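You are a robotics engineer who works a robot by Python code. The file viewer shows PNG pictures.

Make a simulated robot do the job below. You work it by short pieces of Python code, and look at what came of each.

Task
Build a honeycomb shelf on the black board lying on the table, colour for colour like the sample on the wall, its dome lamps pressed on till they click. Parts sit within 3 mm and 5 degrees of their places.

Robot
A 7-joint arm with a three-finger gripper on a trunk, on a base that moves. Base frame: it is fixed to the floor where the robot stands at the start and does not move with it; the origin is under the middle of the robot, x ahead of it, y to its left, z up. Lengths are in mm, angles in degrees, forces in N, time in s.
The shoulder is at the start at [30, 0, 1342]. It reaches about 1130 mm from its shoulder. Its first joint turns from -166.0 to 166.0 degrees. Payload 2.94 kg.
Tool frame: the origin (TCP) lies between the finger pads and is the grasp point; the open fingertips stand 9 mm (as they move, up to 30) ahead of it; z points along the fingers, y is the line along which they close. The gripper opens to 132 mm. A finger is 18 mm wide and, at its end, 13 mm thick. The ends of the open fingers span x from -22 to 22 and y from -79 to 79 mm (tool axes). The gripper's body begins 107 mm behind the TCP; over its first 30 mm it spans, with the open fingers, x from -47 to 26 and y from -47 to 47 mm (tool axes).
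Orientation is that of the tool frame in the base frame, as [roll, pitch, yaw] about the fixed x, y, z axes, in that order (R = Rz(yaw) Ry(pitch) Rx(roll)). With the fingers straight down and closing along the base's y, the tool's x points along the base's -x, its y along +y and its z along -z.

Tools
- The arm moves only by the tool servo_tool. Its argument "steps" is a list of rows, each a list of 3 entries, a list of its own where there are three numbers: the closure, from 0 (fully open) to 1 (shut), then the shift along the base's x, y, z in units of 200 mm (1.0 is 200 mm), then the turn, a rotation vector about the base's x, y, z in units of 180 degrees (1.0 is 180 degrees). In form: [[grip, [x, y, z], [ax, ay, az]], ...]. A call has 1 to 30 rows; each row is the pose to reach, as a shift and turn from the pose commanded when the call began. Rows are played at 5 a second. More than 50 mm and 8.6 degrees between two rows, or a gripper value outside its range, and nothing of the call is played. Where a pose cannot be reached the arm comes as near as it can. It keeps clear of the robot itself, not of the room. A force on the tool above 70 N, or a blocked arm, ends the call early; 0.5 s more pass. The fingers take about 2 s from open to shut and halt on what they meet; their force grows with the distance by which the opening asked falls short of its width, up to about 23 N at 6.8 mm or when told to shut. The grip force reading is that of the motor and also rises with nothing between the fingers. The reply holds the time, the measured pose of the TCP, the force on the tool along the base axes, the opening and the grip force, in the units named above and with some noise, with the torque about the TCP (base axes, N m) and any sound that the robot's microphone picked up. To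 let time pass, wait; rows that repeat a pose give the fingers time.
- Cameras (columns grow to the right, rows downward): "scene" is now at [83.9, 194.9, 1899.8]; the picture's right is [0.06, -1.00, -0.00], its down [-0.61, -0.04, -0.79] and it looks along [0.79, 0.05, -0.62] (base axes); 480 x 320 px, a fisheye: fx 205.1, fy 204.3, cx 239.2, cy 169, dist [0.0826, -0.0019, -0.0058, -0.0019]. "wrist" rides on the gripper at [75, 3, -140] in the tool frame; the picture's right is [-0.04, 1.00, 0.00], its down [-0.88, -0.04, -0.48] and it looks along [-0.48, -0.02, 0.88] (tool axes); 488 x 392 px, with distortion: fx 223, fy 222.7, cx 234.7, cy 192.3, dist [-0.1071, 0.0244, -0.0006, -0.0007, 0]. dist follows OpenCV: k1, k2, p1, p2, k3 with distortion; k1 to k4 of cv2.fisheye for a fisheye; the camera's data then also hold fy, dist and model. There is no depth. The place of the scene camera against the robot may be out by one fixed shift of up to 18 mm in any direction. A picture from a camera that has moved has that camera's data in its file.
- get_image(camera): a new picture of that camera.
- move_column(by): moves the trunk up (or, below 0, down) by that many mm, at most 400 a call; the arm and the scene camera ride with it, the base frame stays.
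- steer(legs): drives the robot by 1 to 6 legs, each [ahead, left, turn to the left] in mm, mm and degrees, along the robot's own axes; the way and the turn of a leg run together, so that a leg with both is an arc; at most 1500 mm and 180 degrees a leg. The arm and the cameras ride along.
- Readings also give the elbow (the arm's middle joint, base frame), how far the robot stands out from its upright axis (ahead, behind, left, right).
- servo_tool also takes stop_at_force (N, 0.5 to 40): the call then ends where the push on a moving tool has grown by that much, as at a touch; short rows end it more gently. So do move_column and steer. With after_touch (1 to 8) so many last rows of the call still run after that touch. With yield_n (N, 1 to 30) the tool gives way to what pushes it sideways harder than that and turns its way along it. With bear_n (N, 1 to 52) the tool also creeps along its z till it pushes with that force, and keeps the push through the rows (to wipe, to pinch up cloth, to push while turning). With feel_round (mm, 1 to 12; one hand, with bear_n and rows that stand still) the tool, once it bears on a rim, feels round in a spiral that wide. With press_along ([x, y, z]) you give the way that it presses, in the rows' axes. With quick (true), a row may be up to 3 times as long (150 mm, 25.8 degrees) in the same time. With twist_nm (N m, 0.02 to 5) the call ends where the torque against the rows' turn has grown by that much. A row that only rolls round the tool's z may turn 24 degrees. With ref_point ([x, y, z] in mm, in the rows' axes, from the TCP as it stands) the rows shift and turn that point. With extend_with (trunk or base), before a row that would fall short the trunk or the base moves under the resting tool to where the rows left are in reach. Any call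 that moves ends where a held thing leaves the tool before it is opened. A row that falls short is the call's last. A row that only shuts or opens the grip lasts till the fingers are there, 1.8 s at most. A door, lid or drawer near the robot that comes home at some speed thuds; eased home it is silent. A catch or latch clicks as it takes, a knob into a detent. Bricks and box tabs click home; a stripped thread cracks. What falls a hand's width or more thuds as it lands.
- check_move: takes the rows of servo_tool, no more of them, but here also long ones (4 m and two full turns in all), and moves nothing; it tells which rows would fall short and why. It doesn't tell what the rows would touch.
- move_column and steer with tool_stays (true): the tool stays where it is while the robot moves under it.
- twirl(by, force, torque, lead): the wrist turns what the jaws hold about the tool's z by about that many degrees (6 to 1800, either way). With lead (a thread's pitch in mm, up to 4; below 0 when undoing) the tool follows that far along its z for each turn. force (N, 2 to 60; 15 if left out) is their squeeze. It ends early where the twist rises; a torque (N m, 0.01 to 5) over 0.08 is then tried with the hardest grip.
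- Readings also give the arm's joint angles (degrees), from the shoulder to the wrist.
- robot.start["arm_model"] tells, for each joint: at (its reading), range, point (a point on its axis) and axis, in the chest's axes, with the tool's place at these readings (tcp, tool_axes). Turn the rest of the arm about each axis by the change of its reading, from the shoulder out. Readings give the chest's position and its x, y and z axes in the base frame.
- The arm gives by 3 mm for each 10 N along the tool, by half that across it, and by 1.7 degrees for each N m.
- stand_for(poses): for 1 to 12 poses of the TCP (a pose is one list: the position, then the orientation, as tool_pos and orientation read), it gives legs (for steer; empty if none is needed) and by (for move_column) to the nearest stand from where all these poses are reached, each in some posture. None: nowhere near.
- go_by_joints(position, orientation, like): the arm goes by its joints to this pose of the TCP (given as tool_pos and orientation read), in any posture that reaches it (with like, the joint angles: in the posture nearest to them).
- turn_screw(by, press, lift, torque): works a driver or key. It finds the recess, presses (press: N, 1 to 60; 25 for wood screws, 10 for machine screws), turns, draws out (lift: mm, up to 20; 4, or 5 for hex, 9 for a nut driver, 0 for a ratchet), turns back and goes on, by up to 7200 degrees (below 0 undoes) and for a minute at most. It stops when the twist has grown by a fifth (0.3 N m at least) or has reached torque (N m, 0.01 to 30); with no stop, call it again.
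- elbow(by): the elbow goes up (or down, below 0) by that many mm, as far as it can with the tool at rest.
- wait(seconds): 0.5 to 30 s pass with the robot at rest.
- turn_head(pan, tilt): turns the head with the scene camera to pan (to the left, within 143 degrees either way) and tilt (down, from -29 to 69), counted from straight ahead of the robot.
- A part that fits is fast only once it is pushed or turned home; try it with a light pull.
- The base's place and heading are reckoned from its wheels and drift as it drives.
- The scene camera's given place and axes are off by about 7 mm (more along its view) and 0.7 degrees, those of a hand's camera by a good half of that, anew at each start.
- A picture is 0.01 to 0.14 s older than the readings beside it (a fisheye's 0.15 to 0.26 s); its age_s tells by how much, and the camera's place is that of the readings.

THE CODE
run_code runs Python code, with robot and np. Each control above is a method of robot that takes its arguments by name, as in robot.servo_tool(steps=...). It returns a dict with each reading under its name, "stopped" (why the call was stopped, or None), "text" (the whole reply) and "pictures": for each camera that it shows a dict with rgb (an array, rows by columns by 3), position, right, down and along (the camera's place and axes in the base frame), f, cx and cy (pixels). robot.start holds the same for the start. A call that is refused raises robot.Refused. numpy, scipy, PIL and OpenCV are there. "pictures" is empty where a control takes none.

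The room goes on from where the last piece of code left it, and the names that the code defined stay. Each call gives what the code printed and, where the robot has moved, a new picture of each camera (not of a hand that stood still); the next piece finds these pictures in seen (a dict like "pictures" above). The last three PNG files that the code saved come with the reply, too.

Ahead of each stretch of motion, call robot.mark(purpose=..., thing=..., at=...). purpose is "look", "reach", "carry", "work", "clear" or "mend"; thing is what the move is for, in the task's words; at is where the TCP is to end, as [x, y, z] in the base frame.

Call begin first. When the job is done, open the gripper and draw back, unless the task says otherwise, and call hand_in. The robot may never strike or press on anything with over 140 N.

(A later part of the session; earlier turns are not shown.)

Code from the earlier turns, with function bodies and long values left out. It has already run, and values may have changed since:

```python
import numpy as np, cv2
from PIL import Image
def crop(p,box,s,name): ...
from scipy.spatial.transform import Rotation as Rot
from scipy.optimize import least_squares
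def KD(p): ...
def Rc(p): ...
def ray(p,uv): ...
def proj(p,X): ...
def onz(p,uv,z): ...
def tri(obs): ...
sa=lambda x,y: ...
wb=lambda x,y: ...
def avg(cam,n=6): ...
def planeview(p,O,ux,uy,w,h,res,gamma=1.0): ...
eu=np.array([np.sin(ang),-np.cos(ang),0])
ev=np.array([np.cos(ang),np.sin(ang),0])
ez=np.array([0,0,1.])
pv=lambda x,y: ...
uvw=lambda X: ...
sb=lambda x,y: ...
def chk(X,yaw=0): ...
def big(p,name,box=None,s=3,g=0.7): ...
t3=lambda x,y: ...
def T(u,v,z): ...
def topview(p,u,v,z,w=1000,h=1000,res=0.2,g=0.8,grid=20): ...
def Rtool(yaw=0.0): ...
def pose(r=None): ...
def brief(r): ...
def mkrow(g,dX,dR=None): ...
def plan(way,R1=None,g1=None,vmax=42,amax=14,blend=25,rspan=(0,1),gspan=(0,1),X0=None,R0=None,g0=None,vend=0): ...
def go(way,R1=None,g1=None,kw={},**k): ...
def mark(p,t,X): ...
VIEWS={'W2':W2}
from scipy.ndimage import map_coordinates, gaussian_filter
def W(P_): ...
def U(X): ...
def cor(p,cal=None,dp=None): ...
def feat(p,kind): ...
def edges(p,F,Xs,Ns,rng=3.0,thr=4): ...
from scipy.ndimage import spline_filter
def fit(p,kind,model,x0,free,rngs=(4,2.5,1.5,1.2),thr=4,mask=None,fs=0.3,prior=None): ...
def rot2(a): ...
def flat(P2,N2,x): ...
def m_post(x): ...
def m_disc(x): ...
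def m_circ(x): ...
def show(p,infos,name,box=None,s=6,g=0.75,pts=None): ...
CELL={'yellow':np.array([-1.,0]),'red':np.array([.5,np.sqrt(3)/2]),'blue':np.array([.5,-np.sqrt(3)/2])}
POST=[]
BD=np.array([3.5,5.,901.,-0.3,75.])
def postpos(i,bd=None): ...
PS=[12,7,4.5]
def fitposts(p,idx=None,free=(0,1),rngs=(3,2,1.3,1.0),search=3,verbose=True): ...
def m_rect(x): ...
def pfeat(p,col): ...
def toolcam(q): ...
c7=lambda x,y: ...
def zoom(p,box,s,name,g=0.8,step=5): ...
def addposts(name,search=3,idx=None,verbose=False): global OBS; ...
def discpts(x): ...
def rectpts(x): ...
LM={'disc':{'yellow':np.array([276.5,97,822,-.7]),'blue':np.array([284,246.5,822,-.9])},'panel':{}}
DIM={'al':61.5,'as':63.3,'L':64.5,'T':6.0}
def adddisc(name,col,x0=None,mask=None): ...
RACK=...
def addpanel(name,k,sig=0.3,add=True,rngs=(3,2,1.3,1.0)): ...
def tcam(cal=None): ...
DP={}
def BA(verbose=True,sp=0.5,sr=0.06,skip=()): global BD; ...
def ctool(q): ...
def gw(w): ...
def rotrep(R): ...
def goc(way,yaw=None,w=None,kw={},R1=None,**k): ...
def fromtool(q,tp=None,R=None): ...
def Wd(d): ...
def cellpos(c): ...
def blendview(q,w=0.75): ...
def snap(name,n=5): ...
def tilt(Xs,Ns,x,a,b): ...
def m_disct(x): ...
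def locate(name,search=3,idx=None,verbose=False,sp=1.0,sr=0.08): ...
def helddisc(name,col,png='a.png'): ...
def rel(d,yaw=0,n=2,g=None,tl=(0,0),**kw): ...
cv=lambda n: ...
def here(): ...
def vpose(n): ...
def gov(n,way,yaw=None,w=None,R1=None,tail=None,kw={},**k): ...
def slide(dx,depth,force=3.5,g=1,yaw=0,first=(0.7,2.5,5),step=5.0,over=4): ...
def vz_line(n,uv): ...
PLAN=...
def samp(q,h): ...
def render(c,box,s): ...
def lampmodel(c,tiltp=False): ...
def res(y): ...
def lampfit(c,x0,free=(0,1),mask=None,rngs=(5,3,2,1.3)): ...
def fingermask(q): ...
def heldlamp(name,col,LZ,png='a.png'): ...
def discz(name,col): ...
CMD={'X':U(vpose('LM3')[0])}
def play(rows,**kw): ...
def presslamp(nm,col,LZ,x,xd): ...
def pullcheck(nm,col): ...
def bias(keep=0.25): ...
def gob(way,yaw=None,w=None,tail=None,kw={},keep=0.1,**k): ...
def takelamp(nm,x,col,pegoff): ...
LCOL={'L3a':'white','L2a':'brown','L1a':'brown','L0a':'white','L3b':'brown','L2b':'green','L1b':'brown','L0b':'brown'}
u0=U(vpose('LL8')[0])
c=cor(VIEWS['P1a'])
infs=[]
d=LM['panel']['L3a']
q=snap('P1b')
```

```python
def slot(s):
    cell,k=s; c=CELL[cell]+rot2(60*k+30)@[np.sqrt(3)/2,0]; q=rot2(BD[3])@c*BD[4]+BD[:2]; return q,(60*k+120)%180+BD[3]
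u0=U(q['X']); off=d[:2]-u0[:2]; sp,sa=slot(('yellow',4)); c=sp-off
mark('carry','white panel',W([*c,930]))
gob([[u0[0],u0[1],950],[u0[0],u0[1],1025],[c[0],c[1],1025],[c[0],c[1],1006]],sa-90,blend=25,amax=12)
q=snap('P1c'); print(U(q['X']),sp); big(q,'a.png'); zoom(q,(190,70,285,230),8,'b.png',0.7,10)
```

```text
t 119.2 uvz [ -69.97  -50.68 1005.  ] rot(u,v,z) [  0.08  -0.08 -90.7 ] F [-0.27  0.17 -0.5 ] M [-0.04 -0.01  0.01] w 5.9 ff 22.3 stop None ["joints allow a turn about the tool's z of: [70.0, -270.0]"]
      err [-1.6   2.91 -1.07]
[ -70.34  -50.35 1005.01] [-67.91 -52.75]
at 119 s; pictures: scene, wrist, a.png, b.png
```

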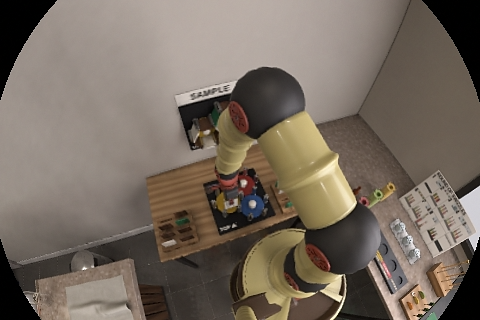

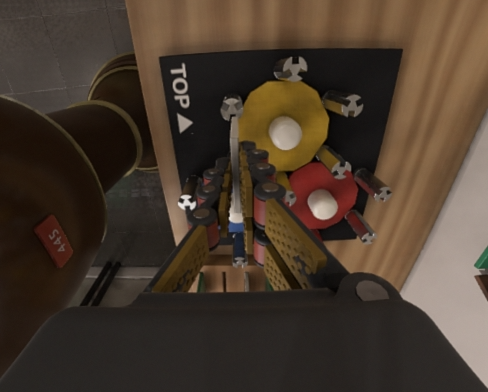

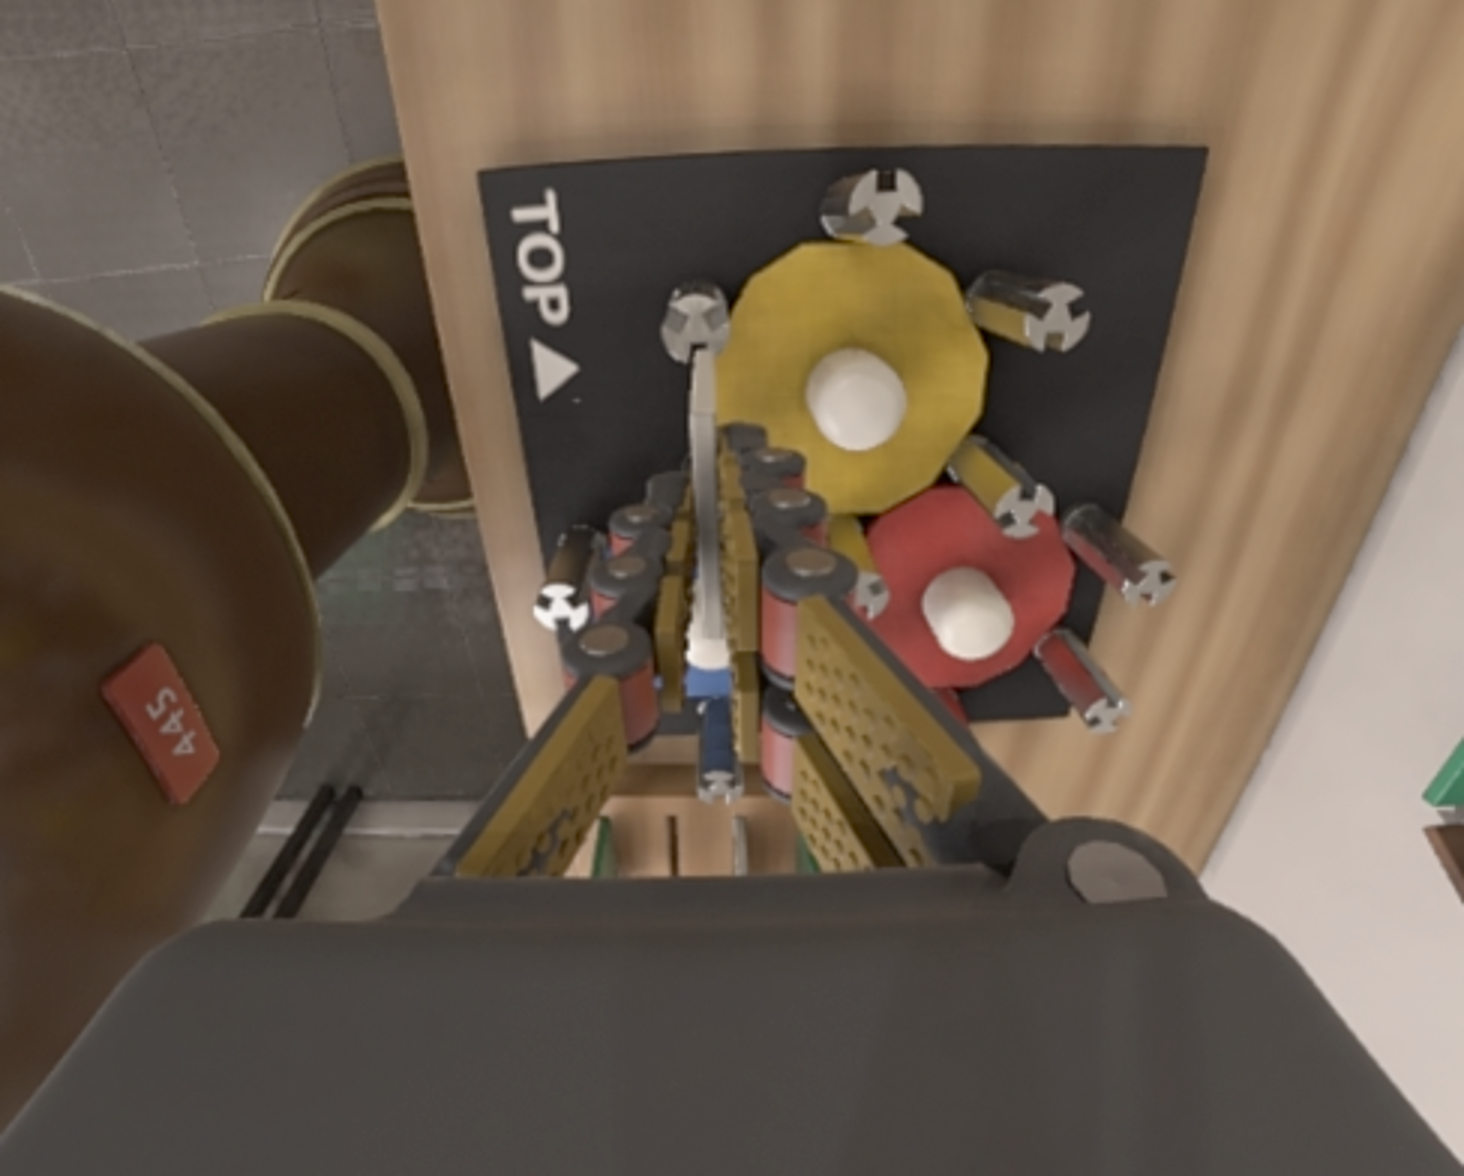

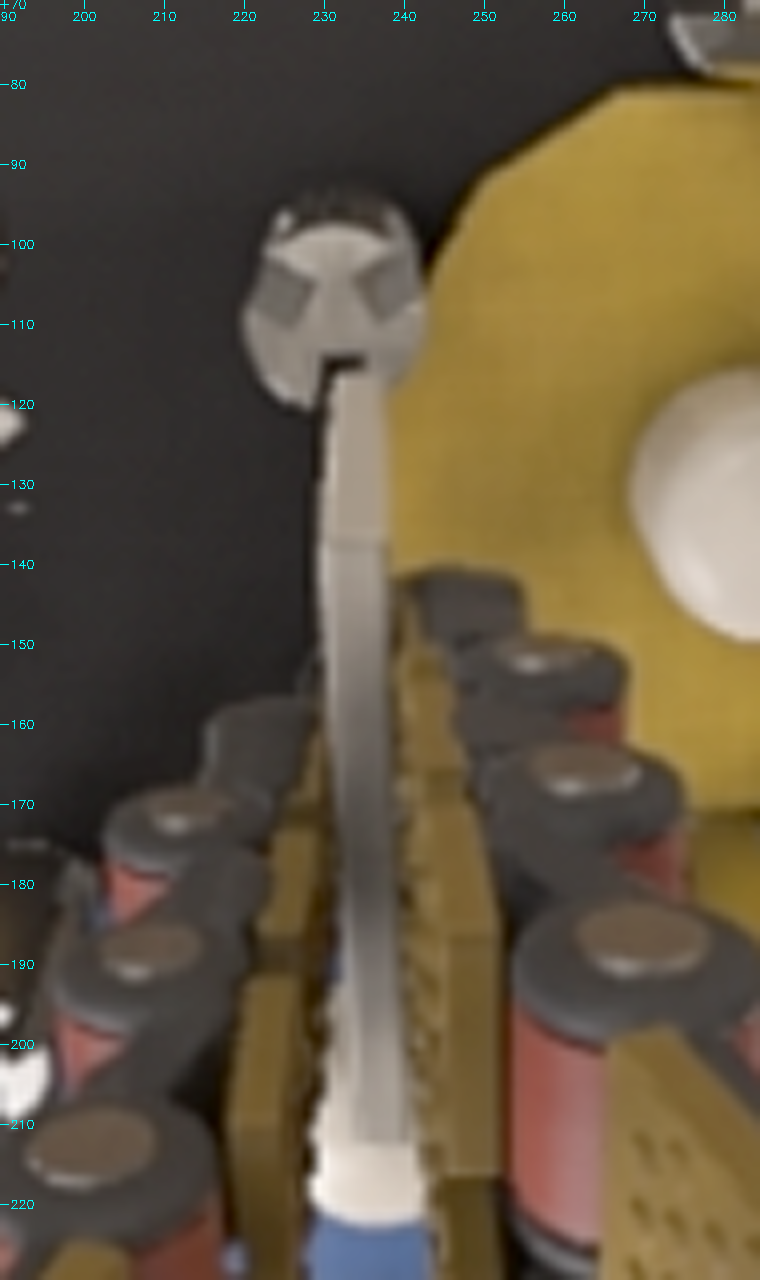

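```python
tc=tcam()
print('cam in tool',tc['position'])
print(onz(tc,[(233.8,137.3),(236.9,212.3)],9.4))
d=ray(tc,(233.9,115.8))[0]
for xx in (29.5,30,30.5,31): print(xx,tc['position']+d*(xx-tc['position'][0])/d[0])
PLACED={}
PD={'L':63.6,'T':5.9,'H':80.}
def boxhit(C,X,O,A,half,pad=0.):
    "does the segment C->X pass through the box (centre O, axes A columns, half sizes)"
    o=(C-O)@A; dd=(X-C)@A; h=np.array(half)+pad
    with np.errstate(divide='ignore',invalid='ignore'):
        t1=(-h-o)/dd; t2=(h-o)/dd
    tn=np.minimum(t1,t2).max(1); tf=np.maximum(t1,t2).min(1); return (tn<tf)&(tn<1)&(tf>0)
def pbox(q,a,ztop):
    e=Wd([*(rot2(a)@[1,0]),0]); return W([q[0],q[1],ztop-PD['H']/2]),np.c_[e,np.cross(ez,e),ez],[PD['L']/2,PD['T']/2,PD['H']/2]
def occl(name,held,pad=1.6):
    q=VIEWS[name]; c=cor(q); C=c['position']; Rt=q['Rb'].as_matrix(); w=q['w']/2; bs=[]
    for s in q.get('placed',PLACED): bs.append(pbox(*slot(s),840.6+PD['H']))
    if held: bs.append((q['X']+Rt@[0,0,9+PD['H']/2],Rt,[PD['L']/2+1.5,3,PD['H']/2]))
    bs.append((q['X']+Rt@[0,w+10,-15],Rt,[23,11,46])); bs.append((q['X']+Rt@[0,-w-10,-15],Rt,[10,11,46]))
    bs.append((q['X']+Rt@[0,27,-82],Rt,[23,14,28])); bs.append((q['X']+Rt@[0,-27,-82],Rt,[10,14,28]))
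    def m(uv,X):
        ok=uv[:,1]<272
        for O,A,h in bs: ok&=~boxhit(C,X,O,A,h,pad)
        return ok
    return m
def edges2(p,F,Xs,Ns,rng,thr):
    "edges of either polarity"
    a=edges(p,F,Xs,Ns,rng,thr); b=edges(p,-F,Xs,Ns,rng,thr); uv=proj(p,Xs)
    sc=lambda e:np.where(e[2],e[3]*np.exp(-0.5*(np.linalg.norm(e[0]-uv,axis=1)/(0.7*rng))**2),-1)
    k=sc(b)>sc(a); return np.where(k[:,None],b[0],a[0]),a[1],np.where(k,b[2],a[2]),np.where(k,b[3],a[3])
def Yl(p): a=p['rgb'].astype(float); return .299*a[...,0]+.587*a[...,1]+.114*a[...,2]
def locate2(name,held=True,sp=0.8,sr=0.07,verbose=False):
    "adjust the view's camera to all visible post top edges at once"
    q=VIEWS[name]; q.setdefault('placed',list(PLACED)); mk=occl(name,held); Xs=[];T_=[];N_=[];ID=[]
    for i in range(13):
        X,Ns=m_post(np.r_[postpos(i),BD[3]+POST[i][1],PS]); Xs.append(X);T_.append(Ns['t']);N_.append(Ns['n']);ID+= [i]*len(X)
    Xs=np.vstack(Xs);T_=np.vstack(T_);N_=np.vstack(N_);ID=np.array(ID); c=cor(q); cc=(Xs-c['position'])@Rc(c)
    vis=(cc[:,2]>30)&(np.hypot(cc[:,0],cc[:,1])<1.5*cc[:,2]); uv=proj(c,Xs); vis&=(uv[:,0]>5)&(uv[:,0]<482)&(uv[:,1]>5)&mk(uv,Xs)
    Xs,T_,N_,ID=Xs[vis],T_[vis],N_[vis],ID[vis]; F0=Yl(q); F=spline_filter(F0); Fs=gaussian_filter(F0,.6); best=None
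    for du in np.arange(-2.5,2.6,.5):
        for dv in np.arange(-2.5,2.6,.5):
            sh=Wd([du,dv,0]); a=proj(c,Xs-sh-N_*1.2); b=proj(c,Xs-sh+N_*1.2)
            sc=np.clip(map_coordinates(Fs,a.T[::-1],order=1)-map_coordinates(Fs,b.T[::-1],order=1),-20,40).mean()
            if best is None or sc>best[0]: best=(sc,sh)
    d=np.r_[best[1],0,0,0]
    for rng in (1.6,1.2,1.0):
        m,n,ok,st=edges(cor(q,None,d),F,Xs,{'t':T_,'n':N_},rng,6); w=np.clip(st/30,0.3,1)
        f=lambda y:np.r_[(((proj(cor(q,None,y[:6]),Xs+N_*y[6])-m)*n).sum(1)*w)[ok]/0.45,y[:6]/[sp,sp,sp,sr,sr,sr],y[6]/.3]
        s=least_squares(f,np.r_[d,0],loss='soft_l1',f_scale=0.8); d=s.x[:6]
    DP[name]=d; c=cor(q,None,d); e=((proj(c,Xs+N_*s.x[6])-m)*n).sum(1); good=ok&(np.abs(e)<.7)
    sd=np.sqrt(np.diag(np.linalg.inv(s.jac.T@s.jac)))
    print(name,'n',good.sum(),'/',len(good),'posts',sorted(set(ID[good].tolist())),'dp',np.array([d[:3]@eu,d[:3]@ev,d[2]]),d[3:],'rms %.2f'%np.sqrt((e[good]**2).mean()))
    return c,dict(uv=proj(c,Xs),ok=good)
def m_held(x,parts=False): # tool frame: cx,cy,ztop,yaw,lean,pitch,L,T,H
    L,Th,H=x[6:9]; P_=[];N=[];Tt=[];tag=[]
    for s in (-1,1):
        for l in np.linspace(-.46,.47,22): P_.append([l*L,s*Th/2,0]);N.append([0,s,0]);Tt.append([1,0,0]);tag.append('top')
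        for l in np.linspace(.06,.80,12): P_.append([L/2,s*Th/2,l*H]);N.append([0,s,0]);Tt.append([0,0,1]);tag.append('end')
    for l in (-.17,0,.17):
        P_.append([-L/2,l*Th,0]);N.append([-1,0,0]);Tt.append([0,1,0]);tag.append('far')
        P_.append([L/2,l*Th,H]);N.append([1,0,0]);Tt.append([0,1,0]);tag.append('bot')
    R=Rot.from_euler('zxy',x[3:6],degrees=True).as_matrix()
    out=np.array(P_)@R.T+x[:3],{'n':np.array(N)@R.T,'t':np.array(Tt)@R.T}
    return (*out,np.array(tag)) if parts else out
def fitheld(name,x0,sig):
    q=VIEWS[name]; tc=tcam(); F=spline_filter(Yl(q)); x=np.array(x0,float); x0=x.copy(); sig=np.array(sig,float)
    for rng,rl in ((1.8,3.5),(1.3,2),(1.0,1.2)):
        Xs,Ns,tag=m_held(x,True); m,n,ok,st=edges2(tc,F,Xs,Ns,rng,4); m2,n2,ok2,st2=edges2(tc,F,Xs,Ns,rl,4); k=(tag=='far')|(tag=='bot')
        m[k],ok[k],st[k]=m2[k],ok2[k],st2[k]; w=np.clip(st/25,.25,1)*np.where(k,1.5,1)
        f=lambda y:np.r_[(((proj(tc,m_held(y)[0])-m)*n).sum(1)*w)[ok]/0.35,(y-x0)/sig]
        x=least_squares(f,x,loss='soft_l1',f_scale=0.8).x
    e=((proj(tc,m_held(x)[0])-m)*n).sum(1); good=ok&(np.abs(e)<.7)
    print('  held',x,'rms %.2f'%np.sqrt((e[good]**2).mean()),{t:'%d/%d'%(good[tag==t].sum(),(tag==t).sum()) for t in ('top','end','far','bot')})
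    return x,dict(uv=proj(tc,m_held(x)[0]),ok=good)
c,ip=locate2('P1c')
hx,ih=fitheld('P1c',[-1.6,0,9.4,0,0,0,63.6,5.9,80],[1.5,1,.7,1,1,.3,.4,.3,5]); show(c,[ip,ih],'a.png',(175,50,395,250),6)
```

```text
cam in tool [  70.45    3.25 -142.68]
[[ 30.12  -0.05   9.4 ]
 [-31.98  -0.43   9.4 ]]
29.5 [29.5  -0.8  98.45]
30 [30.   -0.75 95.5 ]
30.5 [30.5  -0.7  92.56]
31 [31.   -0.65 89.61]
P1c n 257 / 269 posts [1, 2, 3, 4, 7, 8, 10, 11] dp [-0.04  0.34  0.12] [ 0.   -0.11 -0.06] rms 0.20
  held [-0.63 -0.49  9.57  0.18 -0.04  0.03 63.58  5.53 77.08] rms 0.29 {'top': '39/44', 'end': '17/24', 'far': '3/3', 'bot': '3/3'}
at 119 s; pictures: a.png
```

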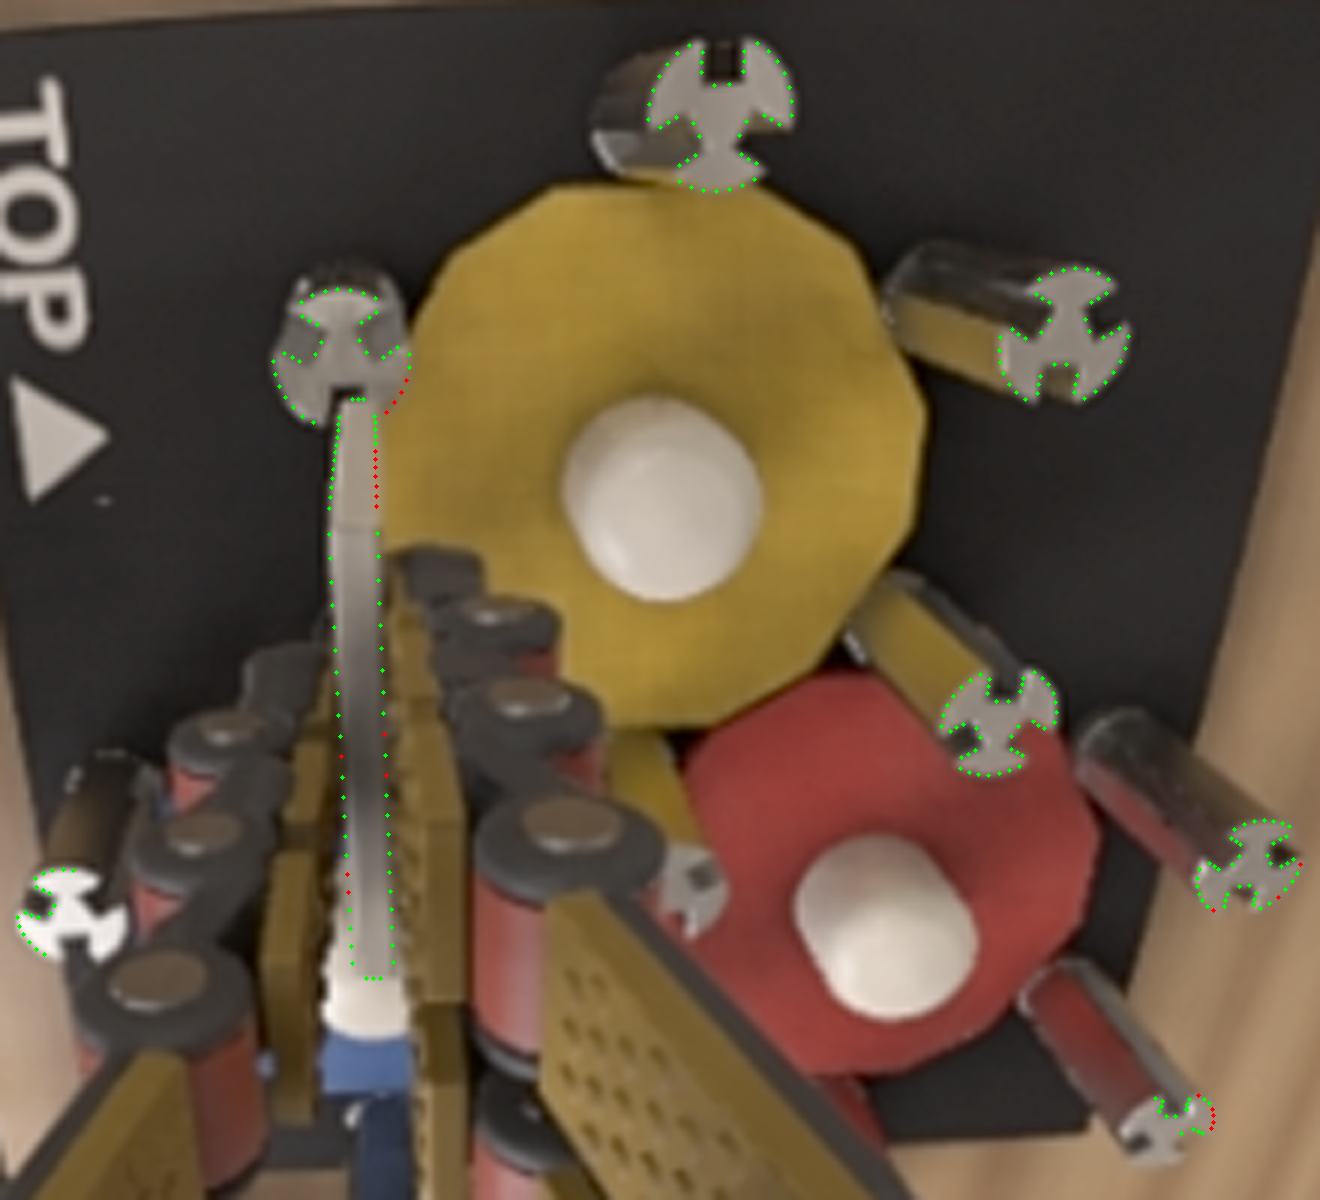

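```python
def edges3(p,Fs,Xs,Ns,rng,thr):
    a=edges2(p,Fs[0],Xs,Ns,rng,thr); b=edges2(p,Fs[1],Xs,Ns,rng,thr*2)
    k=np.where(b[2],b[3],0)>2.2*np.where(a[2],a[3],0); return np.where(k[:,None],b[0],a[0]),a[1],np.where(k,b[2],a[2]),np.where(k,b[3]/1.6,a[3])
def fitheld(name,x0,sig):
    q=VIEWS[name]; tc=tcam(); F=[spline_filter(Yl(q)),spline_filter(feat(q,'b'))]; x=np.array(x0,float); x0=x.copy(); sig=np.array(sig,float)
    for rng,rl in ((1.8,3.5),(1.3,2),(1.0,1.2)):
        Xs,Ns,tag=m_held(x,True); m,n,ok,st=edges3(tc,F,Xs,Ns,rng,4); m2,n2,ok2,st2=edges3(tc,F,Xs,Ns,rl,4); k=(tag=='far')|(tag=='bot')
        m[k],ok[k],st[k]=m2[k],ok2[k],st2[k]; w=np.clip(st/25,.25,1)*np.where(k,1.5,1)
        f=lambda y:np.r_[(((proj(tc,m_held(y)[0])-m)*n).sum(1)*w)[ok]/0.35,(y-x0)/sig]
        x=least_squares(f,x,loss='soft_l1',f_scale=0.8).x
    e=((proj(tc,m_held(x)[0])-m)*n).sum(1); good=ok&(np.abs(e)<.7)
    print('  held',x,'rms %.2f'%np.sqrt((e[good]**2).mean()),{t:'%d/%d'%(good[tag==t].sum(),(tag==t).sum()) for t in ('top','end','far','bot')})
    return x,dict(uv=proj(tc,m_held(x)[0]),ok=good)
def relslot(name,hx,s):
    X,R=vpose(name); Rh=Rot.from_euler('zxy',hx[3:6],degrees=True).as_matrix(); L,H=hx[6],hx[8]
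    pts=U(X+R.apply(np.array([[L/2,0,H],[-L/2,0,H],[0,0,0]])@Rh.T+hx[:3])); sp,sa=slot(s)
    e=rot2(sa)@[1,0]; e=e*np.sign(e@(pts[0,:2]-pts[1,:2])); n=np.array([-e[1],e[0]])
    al=(pts[:,:2]-sp)@e; ac=(pts[:,:2]-sp)@n; zb=pts[:2,2]-BD[2]
    o=dict(off=pts[:2,:2].mean(0)-sp,along=al[:2].mean(),across=ac[:2].mean(),yaw=np.degrees((ac[0]-ac[1])/L),h=zb.mean(),e=e,n=n,top=pts[2,:2]-sp,ztop=pts[2,2])
    o['lean']=np.degrees((ac[2]-o['across'])/H); o['pitch']=np.degrees((al[2]-o['along'])/H)
    print('  along %.2f across %.2f (near %.2f far %.2f) yaw %.2f lean %.2f pitch %.2f h %.1f ztop %.1f'%(o['along'],o['across'],ac[0],ac[1],o['yaw'],o['lean'],o['pitch'],o['h'],o['ztop'])); return o
hx,ih=fitheld('P1c',[-1.2,-.3,9.4,0,0,0,63.2,5.9,80],[1.5,1,.7,1,1,.3,.4,.3,1.5]); o=relslot('P1c',hx,('yellow',4))
show(c,[ip,ih],'a.png',(205,85,265,222),9)
hb,ih=fitheld('P1b',[-1.2,-.3,9.4,0,0,0,63.2,5.9,80],[1.5,1,.7,1,1,.3,.4,.3,1.5])
```

```text
held [-0.79 -0.5   9.56  0.22 -0.01 -0.01 63.18  5.59 79.57] rms 0.36 {'top': '39/44', 'end': '22/24', 'far': '3/3', 'bot': '3/3'}
  along 1.51 across -2.34 (near -2.57 far -2.10) yaw -0.43 lean 0.08 pitch 0.13 h 14.4 ztop 995.6
  held [-1.92 -0.17  9.76  0.06  0.18 -0.23 62.91  6.01 68.55] rms 0.29 {'top': '37/44', 'end': '24/24', 'far': '3/3', 'bot': '3/3'}
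at 119 s; pictures: a.png
```

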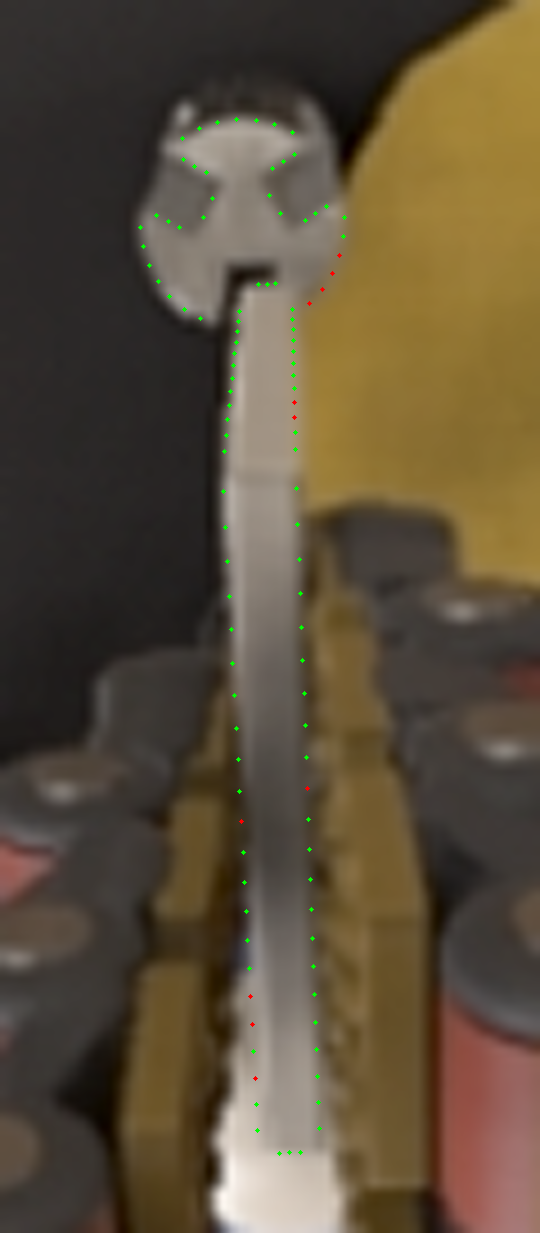

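```python
HSIG=[1.0,.2,.7,.15,.25,.25,.3,.2,.5]
def look(name,s,hx0,png='a.png',sig=None):
    snap(name); c,ip=locate2(name); hx,ih=fitheld(name,hx0,HSIG if sig is None else sig); o=relslot(name,hx,s)
    if png: show(c,[ip,ih],png,(195,80,275,222),8)
    return hx,o
hx0=np.array([-0.9,-.25,9.5,.1,.05,0,63.2,5.9,80])
rel([*(-0.75*o['off']),5-o['h']],0.3,n=3)
hx,o=look('P1d',('yellow',4),hx0)
```

```text
t 120.3 uvz [-68.45 -53.65 995.9 ] rot(u,v,z) [  0.16  -0.   -90.7 ] F [ 0.56 -0.24 -0.2 ] M [-0.03  0.03  0.  ] w 5.9 ff 21.9 stop None ["joints allow a turn about the tool's z of: [70.0, -270.0]"]
      err [-1.04  2.56 -0.84]
P1d n 253 / 271 posts [1, 2, 3, 4, 7, 8, 10, 11] dp [ 0.21 -0.44  0.06] [-0.02 -0.02 -0.06] rms 0.21
  held [-0.8  -0.5   9.61  0.19  0.02 -0.03 63.19  5.57 79.96] rms 0.30 {'top': '39/44', 'end': '17/24', 'far': '3/3', 'bot': '3/3'}
  along -0.46 across 0.54 (near 0.32 far 0.75) yaw -0.39 lean 0.09 pitch 0.13 h 4.7 ztop 986.3
at 120 s; pictures: scene, wrist, a.png
```

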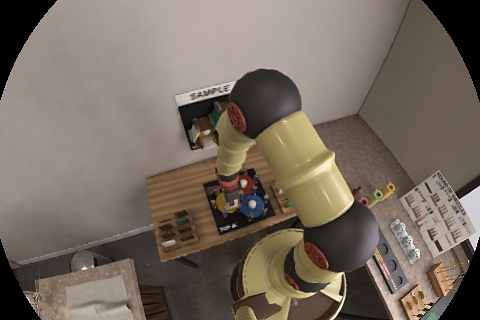

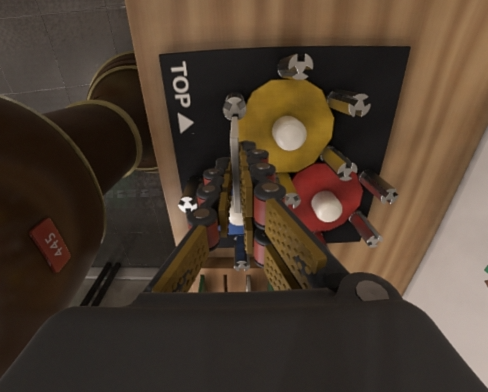

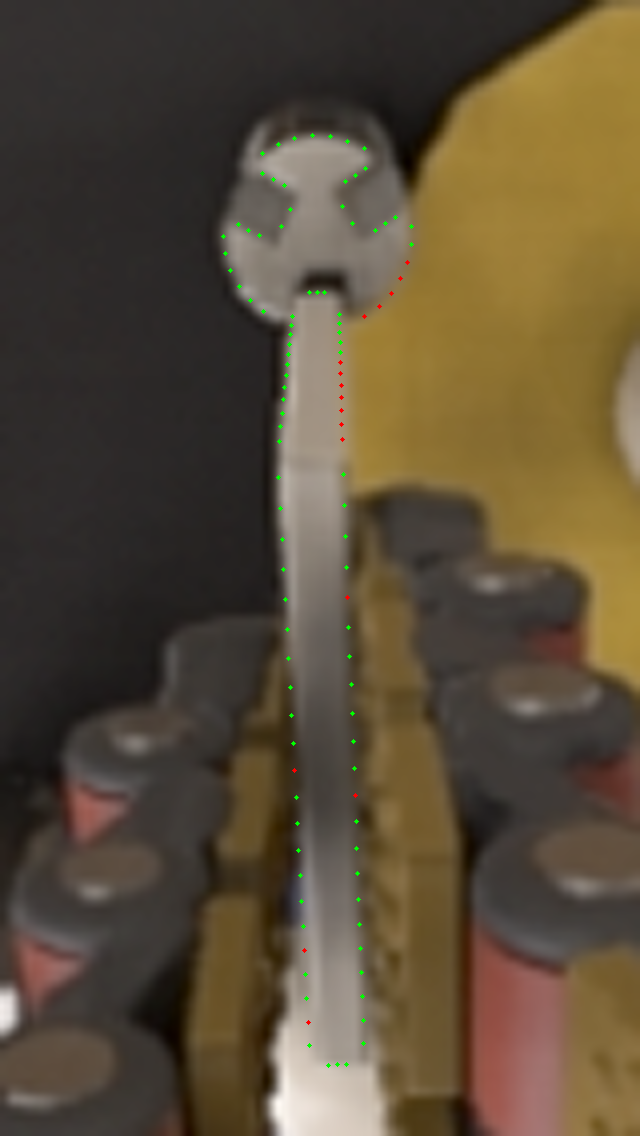

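```python
dx=0.3*o['e']-0.2*o['n']
r=slide(dx,65.7,force=4,yaw=0.15,first=(1.5,3.5,5.5,8,12))
hx,o=look('P1e',('yellow',4),hx)
```

```text
t 124.4 uvz [-67.89 -53.89 932.1 ] rot(u,v,z) [  0.     0.31 -90.4 ] F [0.63 0.87 1.4 ] M [ 0.01 -0.08 -0.04] w 5.9 ff 22.4 stop stopped in row 18: the force on the tool changed by as much as was asked; the commanded pose now lies on the row's line, as far along as the tool got ["joints allow a turn about the tool's z of: [70.0, -270.0]", "stopped in row 18: the force on the tool changed by as much as was asked; the commanded pose now lies on the row's line, as far along as the tool got"]
      err [-0.26  1.96  0.  ]
P1e n 208 / 224 posts [1, 2, 3, 4, 7, 8] dp [-0.38 -0.18 -0.19] [ 0.01  0.01 -0.06] rms 0.22
  held [-3.56 -0.41  8.99  0.23 -0.09 -0.01 63.33  5.44 79.98] rms 0.31 {'top': '37/44', 'end': '15/24', 'far': '3/3', 'bot': '1/3'}
  along -2.44 across 0.27 (near 0.25 far 0.30) yaw -0.04 lean 0.29 pitch -0.30 h -58.5 ztop 923.1
at 124 s; pictures: scene, wrist, a.png
```

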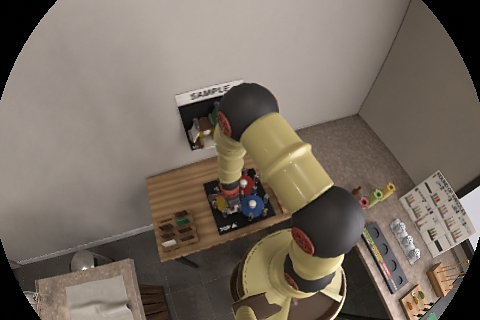

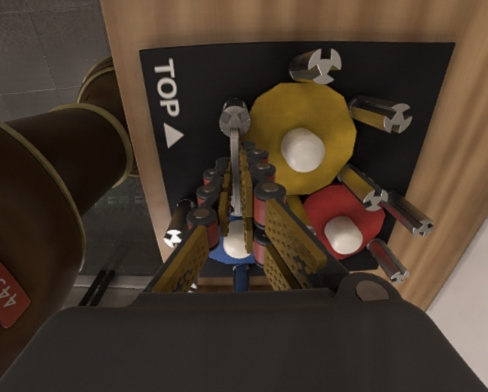

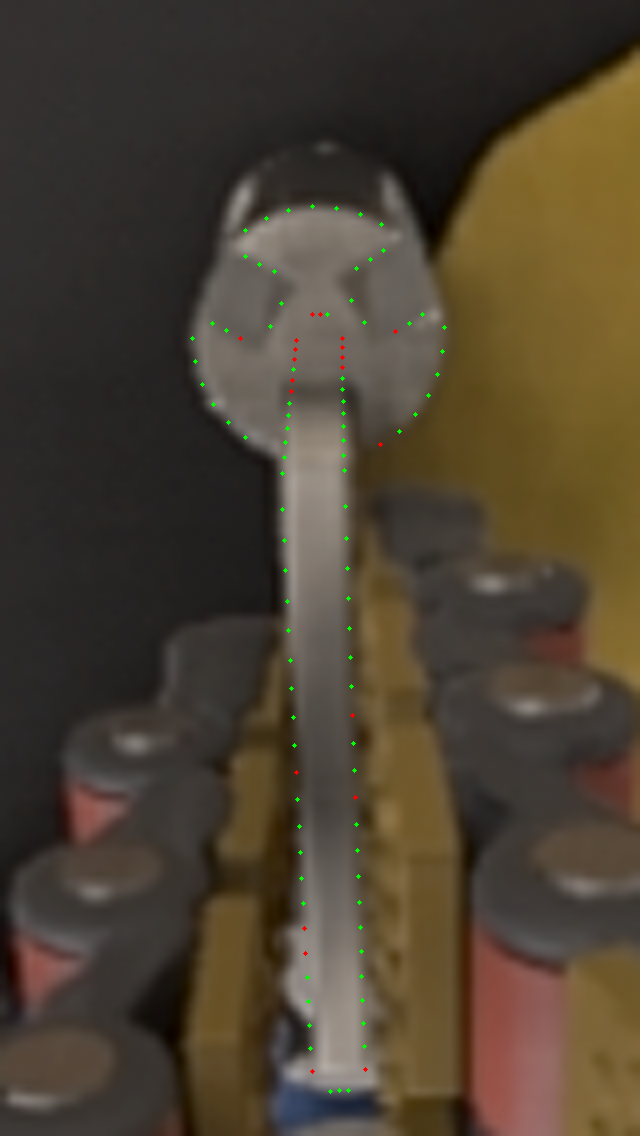

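```python
mark('work','white panel',W([*slot(('yellow',4))[0],931]))
play([mkrow(1,Wd([0,0,-z])) for z in (1.5,3,4.5)],stop_at_force=10)
snap('P1f'); c,ip=locate2('P1f'); print(U(vpose('P1e')[0]),U(vpose('P1f')[0]))
Image.fromarray(np.hstack([zoom(VIEWS[n],(205,95,268,222),8,None,0.6,10) for n in ('P1e','P1f')])).save('a.png')
```

```text
t 125.8 uvz [-68.23 -53.6  931.9 ] rot(u,v,z) [ -0.08   0.39 -90.3 ] F [-0.19  0.46  2.3 ] M [ 0.02 -0.03  0.01] w 5.9 ff 22.3 stop stopped in row 3: the force on the tool changed by as much as was asked; the commanded pose now lies on the row's line, as far along as the tool got ["joints allow a turn about the tool's z of: [70.0, -270.0]", "stopped in row 3: the force on the tool changed by as much as was asked; the commanded pose now lies on the row's line, as far along as the tool got"]
      err [-0.63  2.2   0.  ]
P1f n 202 / 220 posts [1, 2, 3, 4, 7, 8] dp [-0.56 -0.23 -0.28] [-0.01 -0.01 -0.04] rms 0.21
[-68.57 -53.05 932.15] [-69.12 -52.85 931.81]
at 126 s; pictures: scene, wrist, a.png
```

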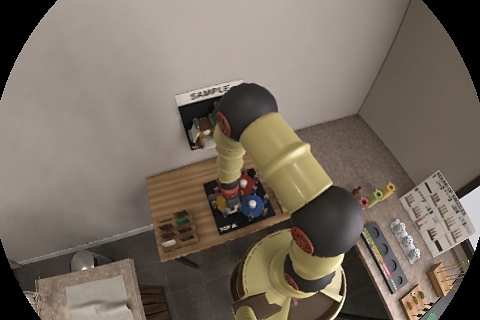

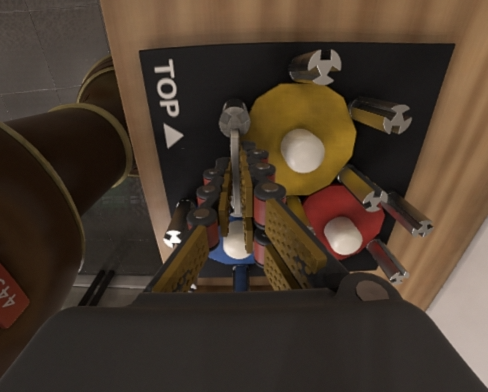

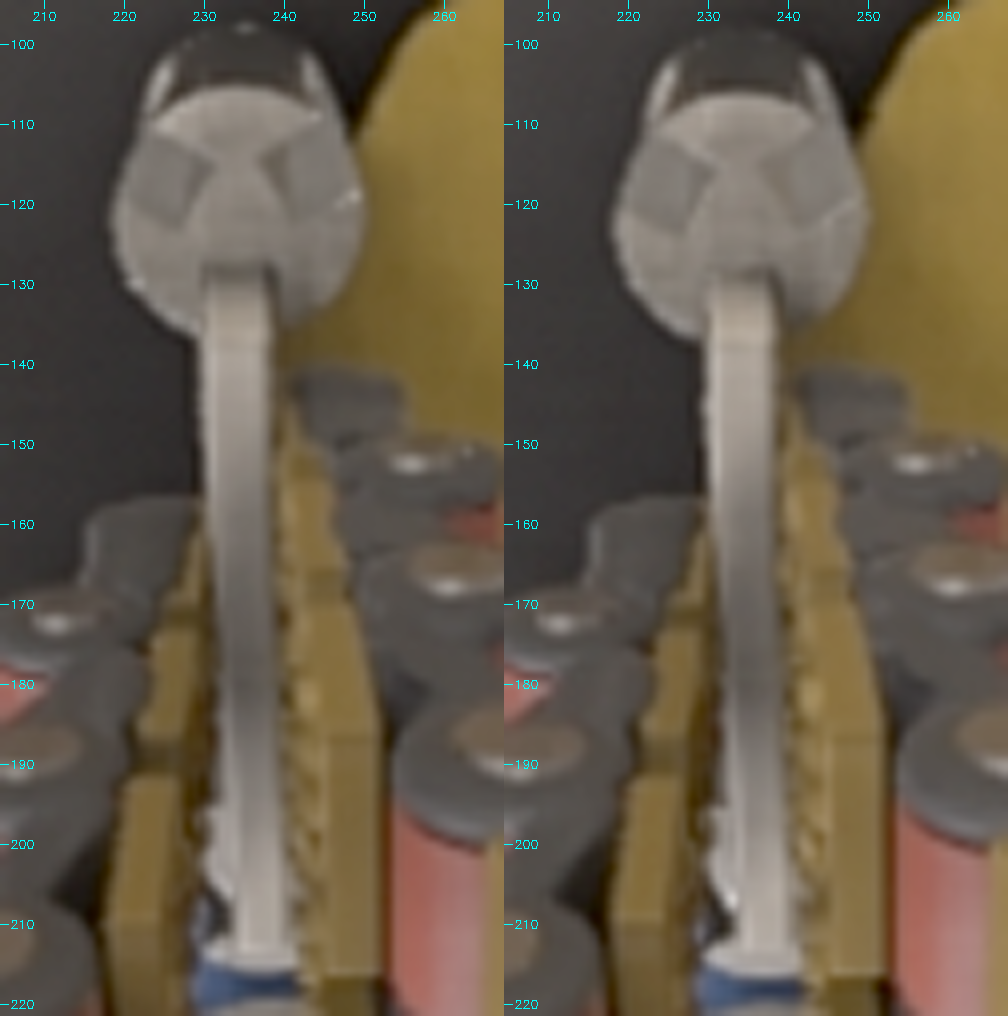

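```python
PD['H']=81.6; PLACED[('yellow',4)]='white'; DONE={'n':1}; SEAT={('yellow',4):922.3}
def release(col):
    u0=U(here()[0]); mark('clear',col+' panel',W([u0[0],u0[1],975])); play([mkrow(gw(21),[0,0,0])])
def fetch(k,yawside=-90):
    DONE['n']+=1; nm='P%d'%DONE['n']; d=LM['panel'][k]; col=RACK[k][0]; u0=CMD['X']+bias()
    mark('reach',col+' panel',W([d[0],d[1],914]))
    gob([[u0[0],u0[1],978],[d[0],d[1],978],[d[0],d[1],950]],d[3]+yawside,22,blend=22,rspan=(.17,.93),gspan=(0,.5))
    q=snap(nm+'a',3); c=cor(q)
    Xs,Ns=m_rect(np.r_[d,63.2,5.8]); show(c,[dict(uv=proj(c,Xs))],'t.png',(195,100,275,222),5); IMS[:]=[np.array(Image.open('t.png'))]
    r=gob([[d[0],d[1],932],[d[0],d[1],914]],d[3]+yawside,14,tail=1,vmax=16,amax=6,gspan=(.4,1))
    assert 5<r['gripper_width']<7.2,r['gripper_width']
    q=snap(nm+'b',3); t=q['Rb'].inv().apply(W(d[:3])-q['X']); print('  panel in tool by rack',t)
    e=(q['Rb']*Rtool(d[3]+yawside).inv()).as_rotvec(degrees=True); pitch=-(q['Rb'].inv().apply(e))[1]
    return nm,np.array([t[0],-.2,t[2],.1,.05,pitch,63.2,5.9,81.5])
IMS=[]
def bring(nm,hx0,s,yawoff,h=7):
    col=PLAN[s]; sp,sa=slot(s); yaw=yawoff+BD[3]; assert abs(((yaw-sa)%180)-90)<1
    c=sp-U(Rtool(yaw).apply([hx0[0],hx0[1],0])+W([0,0,0]))[:2]; u0=CMD['X']+bias(); zt=hx0[2]+hx0[8]
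    mark('carry',col+' panel',W([*c,922.3+hx0[2]]))
    gob([[u0[0],u0[1],948],[u0[0],u0[1],938+zt],[c[0],c[1],938+zt],[c[0],c[1],BD[2]+h+zt]],yaw,blend=18,amax=12,rspan=(.2,.88))
    hx,o=look(nm+'c',s,hx0,'t.png'); IMS.append(np.array(Image.open('t.png'))); sheet(); return hx,o
def sheet(name='a.png'):
    H=max(i.shape[0] for i in IMS); Image.fromarray(np.hstack([np.pad(i,((0,H-i.shape[0]),(0,4),(0,0))) for i in IMS[-4:]])).save(name)
release('white')
s=('red',2); k='L2b'; assert PLAN[s]==RACK[k][0]
nm,hx0=fetch(k); hx,o=bring(nm,hx0,s,-30)
```

```text
t 126.5 uvz [-68.45 -54.47 930.7 ] rot(u,v,z) [ -0.08   0.39 -90.3 ] F [-0.05 -0.19 -0.2 ] M [-0.03  0.03  0.  ] w 20.6 ff 0.1 stop None ['mean force: [0.05, 0.42, 0.65]', "joints allow a turn about the tool's z of: [70.0, -270.0]"]
      err [-0.88  0.84 -0.98]
t 129.2 uvz [-322.41  -25.9   950.7 ] rot(u,v,z) [ -0.    -0.32 -91.3 ] F [0.49 0.29 0.  ] M [0.01 0.02 0.  ] w 22.1 ff 0.1 stop None ["joints allow a turn about the tool's z of: [40.0, -300.0]"]
      err [-2.46  1.79  0.17]
t 131.5 uvz [-320.92  -25.35  913.  ] rot(u,v,z) [ -0.15   0.32 -91.  ] F [ 0.43 -1.14  0.4 ] M [-0.01  0.   -0.03] w 6.1 ff 21.9 stop None ["joints allow a turn about the tool's z of: [40.0, -300.0]"]
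      err [-1.95  1.88 -0.99]
  panel in tool by rack [-0.54 -0.13  7.34]
t 135.0 uvz [-10.12 108.81 998.8 ] rot(u,v,z) [  0.12   0.07 -30.4 ] F [ 0.44  0.1  -0.1 ] M [-0.   -0.05  0.04] w 6.1 ff 22.6 stop None ["joints allow a turn about the tool's z of: [140.0, -200.0]"]
      err [-1.13  2.44  0.79]
P2c n 273 / 286 posts [0, 1, 2, 6, 7, 9, 10, 12] dp [-0.44 -0.51 -0.87] [-0.02 -0.01 -0.07] rms 0.17
  held [ 0.6   0.15  7.68 -0.45  0.   -0.27 63.14  6.18 81.46] rms 0.22 {'top': '34/44', 'end': '23/24', 'far': '3/3', 'bot': '3/3'}
  along 0.47 across -0.51 (near -0.17 far -0.84) yaw 0.61 lean 0.08 pitch 0.38 h 7.2 ztop 990.3
at 135 s; pictures: scene, wrist, t.png, a.png
```

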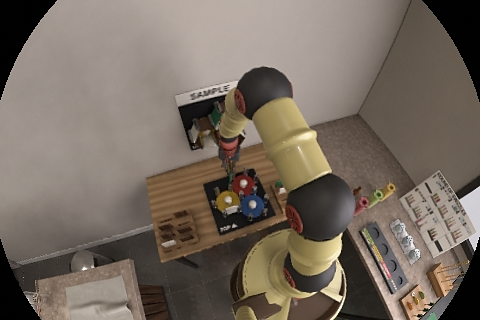

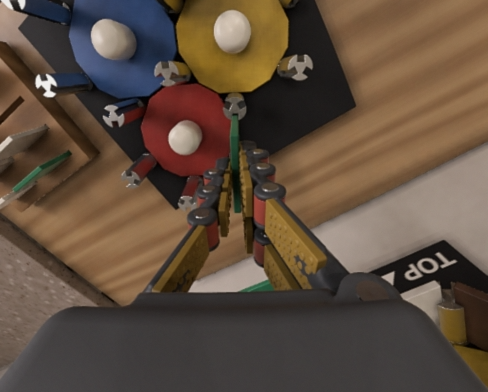

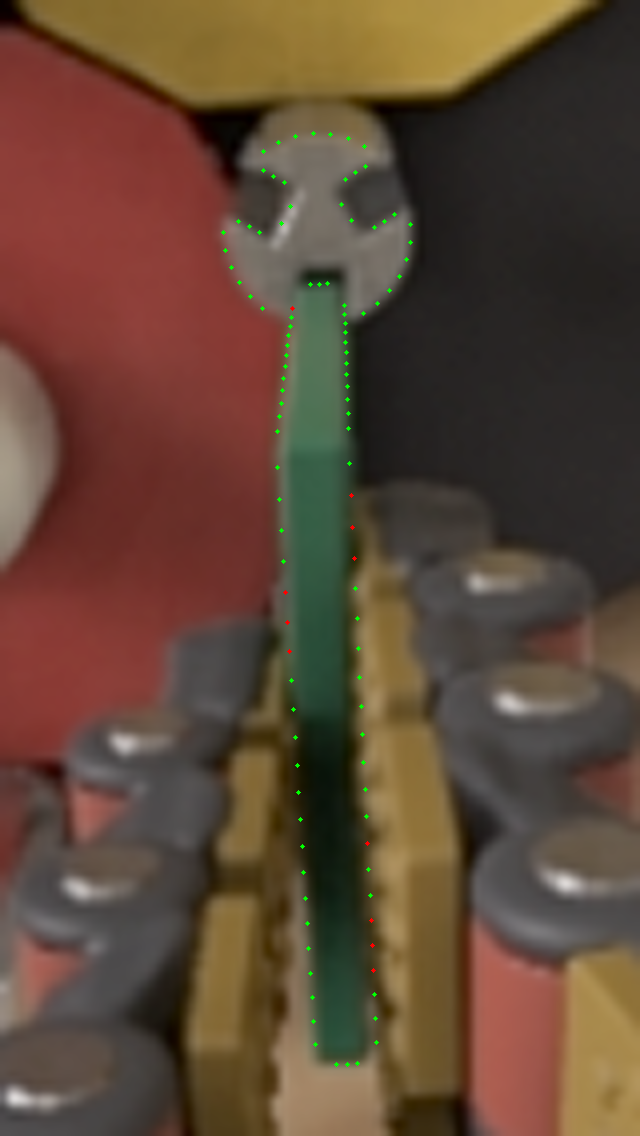

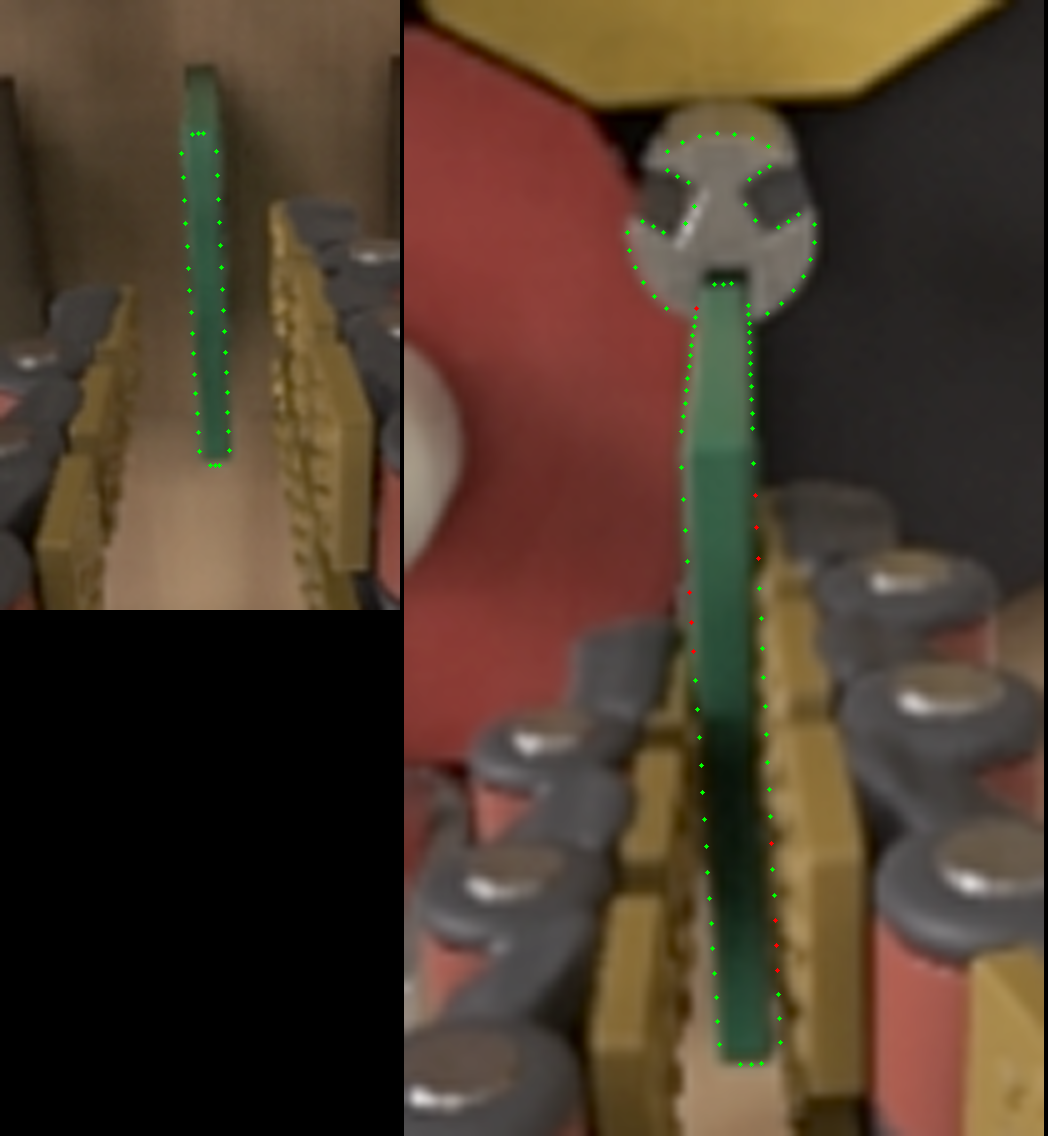

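```python
HSIG=[1.0,.01,.7,.01,.01,.2,.2,.01,.3]
hx,ih=fitheld(nm+'c',hx0,HSIG); o=relslot(nm+'c',hx,s); show(cv(nm+'c'),[ih],'t.png',(195,80,275,222),8); IMS[:]=[np.array(Image.open('t.png'))]
def insert(nm,hx,o,s,gain=0.7):
    X0=U(vpose(nm)[0]); depth=o['ztop']-922.3
    first=[z for z in (o['h']-3.5,o['h']-1.2) if z>0.3]+[o['h']+.8,o['h']+3,o['h']+7]
    r=slide(-gain*o['off'],depth,force=4.5,yaw=-0.6*o['yaw'] if abs(o['yaw'])>.25 else 0,first=first)
    n2=nm+'i'; snap(n2); c,ip=locate2(n2); o2=relslot(n2,hx,s)
    show(c,[ip,dict(uv=proj(tcam(),m_held(hx)[0]))],'t.png',(195,80,275,222),8); IMS.append(np.array(Image.open('t.png'))); sheet()
    ok=abs(o2['ztop']-922.3)<1.6
    if ok: PLACED[s]=PLAN[s]; SEAT[s]=round(o2['ztop'],1)
    print('SEATED' if ok else 'NOT SEATED',o2['ztop']); return ok,n2,o2
ok,n2,o2=insert(nm+'c',hx,o,s)
```

```text
held [ 0.54 -0.19  7.83  0.1   0.05 -0.27 63.2   5.9  81.48] rms 0.35 {'top': '31/44', 'end': '23/24', 'far': '3/3', 'bot': '3/3'}
  along 0.42 across -0.10 (near -0.07 far -0.13) yaw 0.06 lean 0.03 pitch 0.38 h 7.0 ztop 990.1
t 139.3 uvz [ -9.25 108.59 930.2 ] rot(u,v,z) [  0.12   0.07 -30.4 ] F [ 1.07  0.55 -0.3 ] M [-0.02  0.    0.03] w 6.1 ff 22.3 stop stopped in row 19: the force on the tool changed by as much as was asked; the commanded pose now lies on the row's line, as far along as the tool got ["joints allow a turn about the tool's z of: [140.0, -200.0]", "stopped in row 19: the force on the tool changed by as much as was asked; the commanded pose now lies on the row's line, as far along as the tool got"]
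      err [-1.38  1.67  0.  ]
P2ci n 202 / 216 posts [0, 1, 2, 6, 9] dp [-0.12  0.4   0.23] [-0.04 -0.03 -0.02] rms 0.19
  along -0.02 across -0.04 (near -0.02 far -0.06) yaw 0.04 lean 0.03 pitch 0.37 h -60.9 ztop 922.2
SEATED 922.1993956176864
at 139 s; pictures: scene, wrist, t.png, a.png
```

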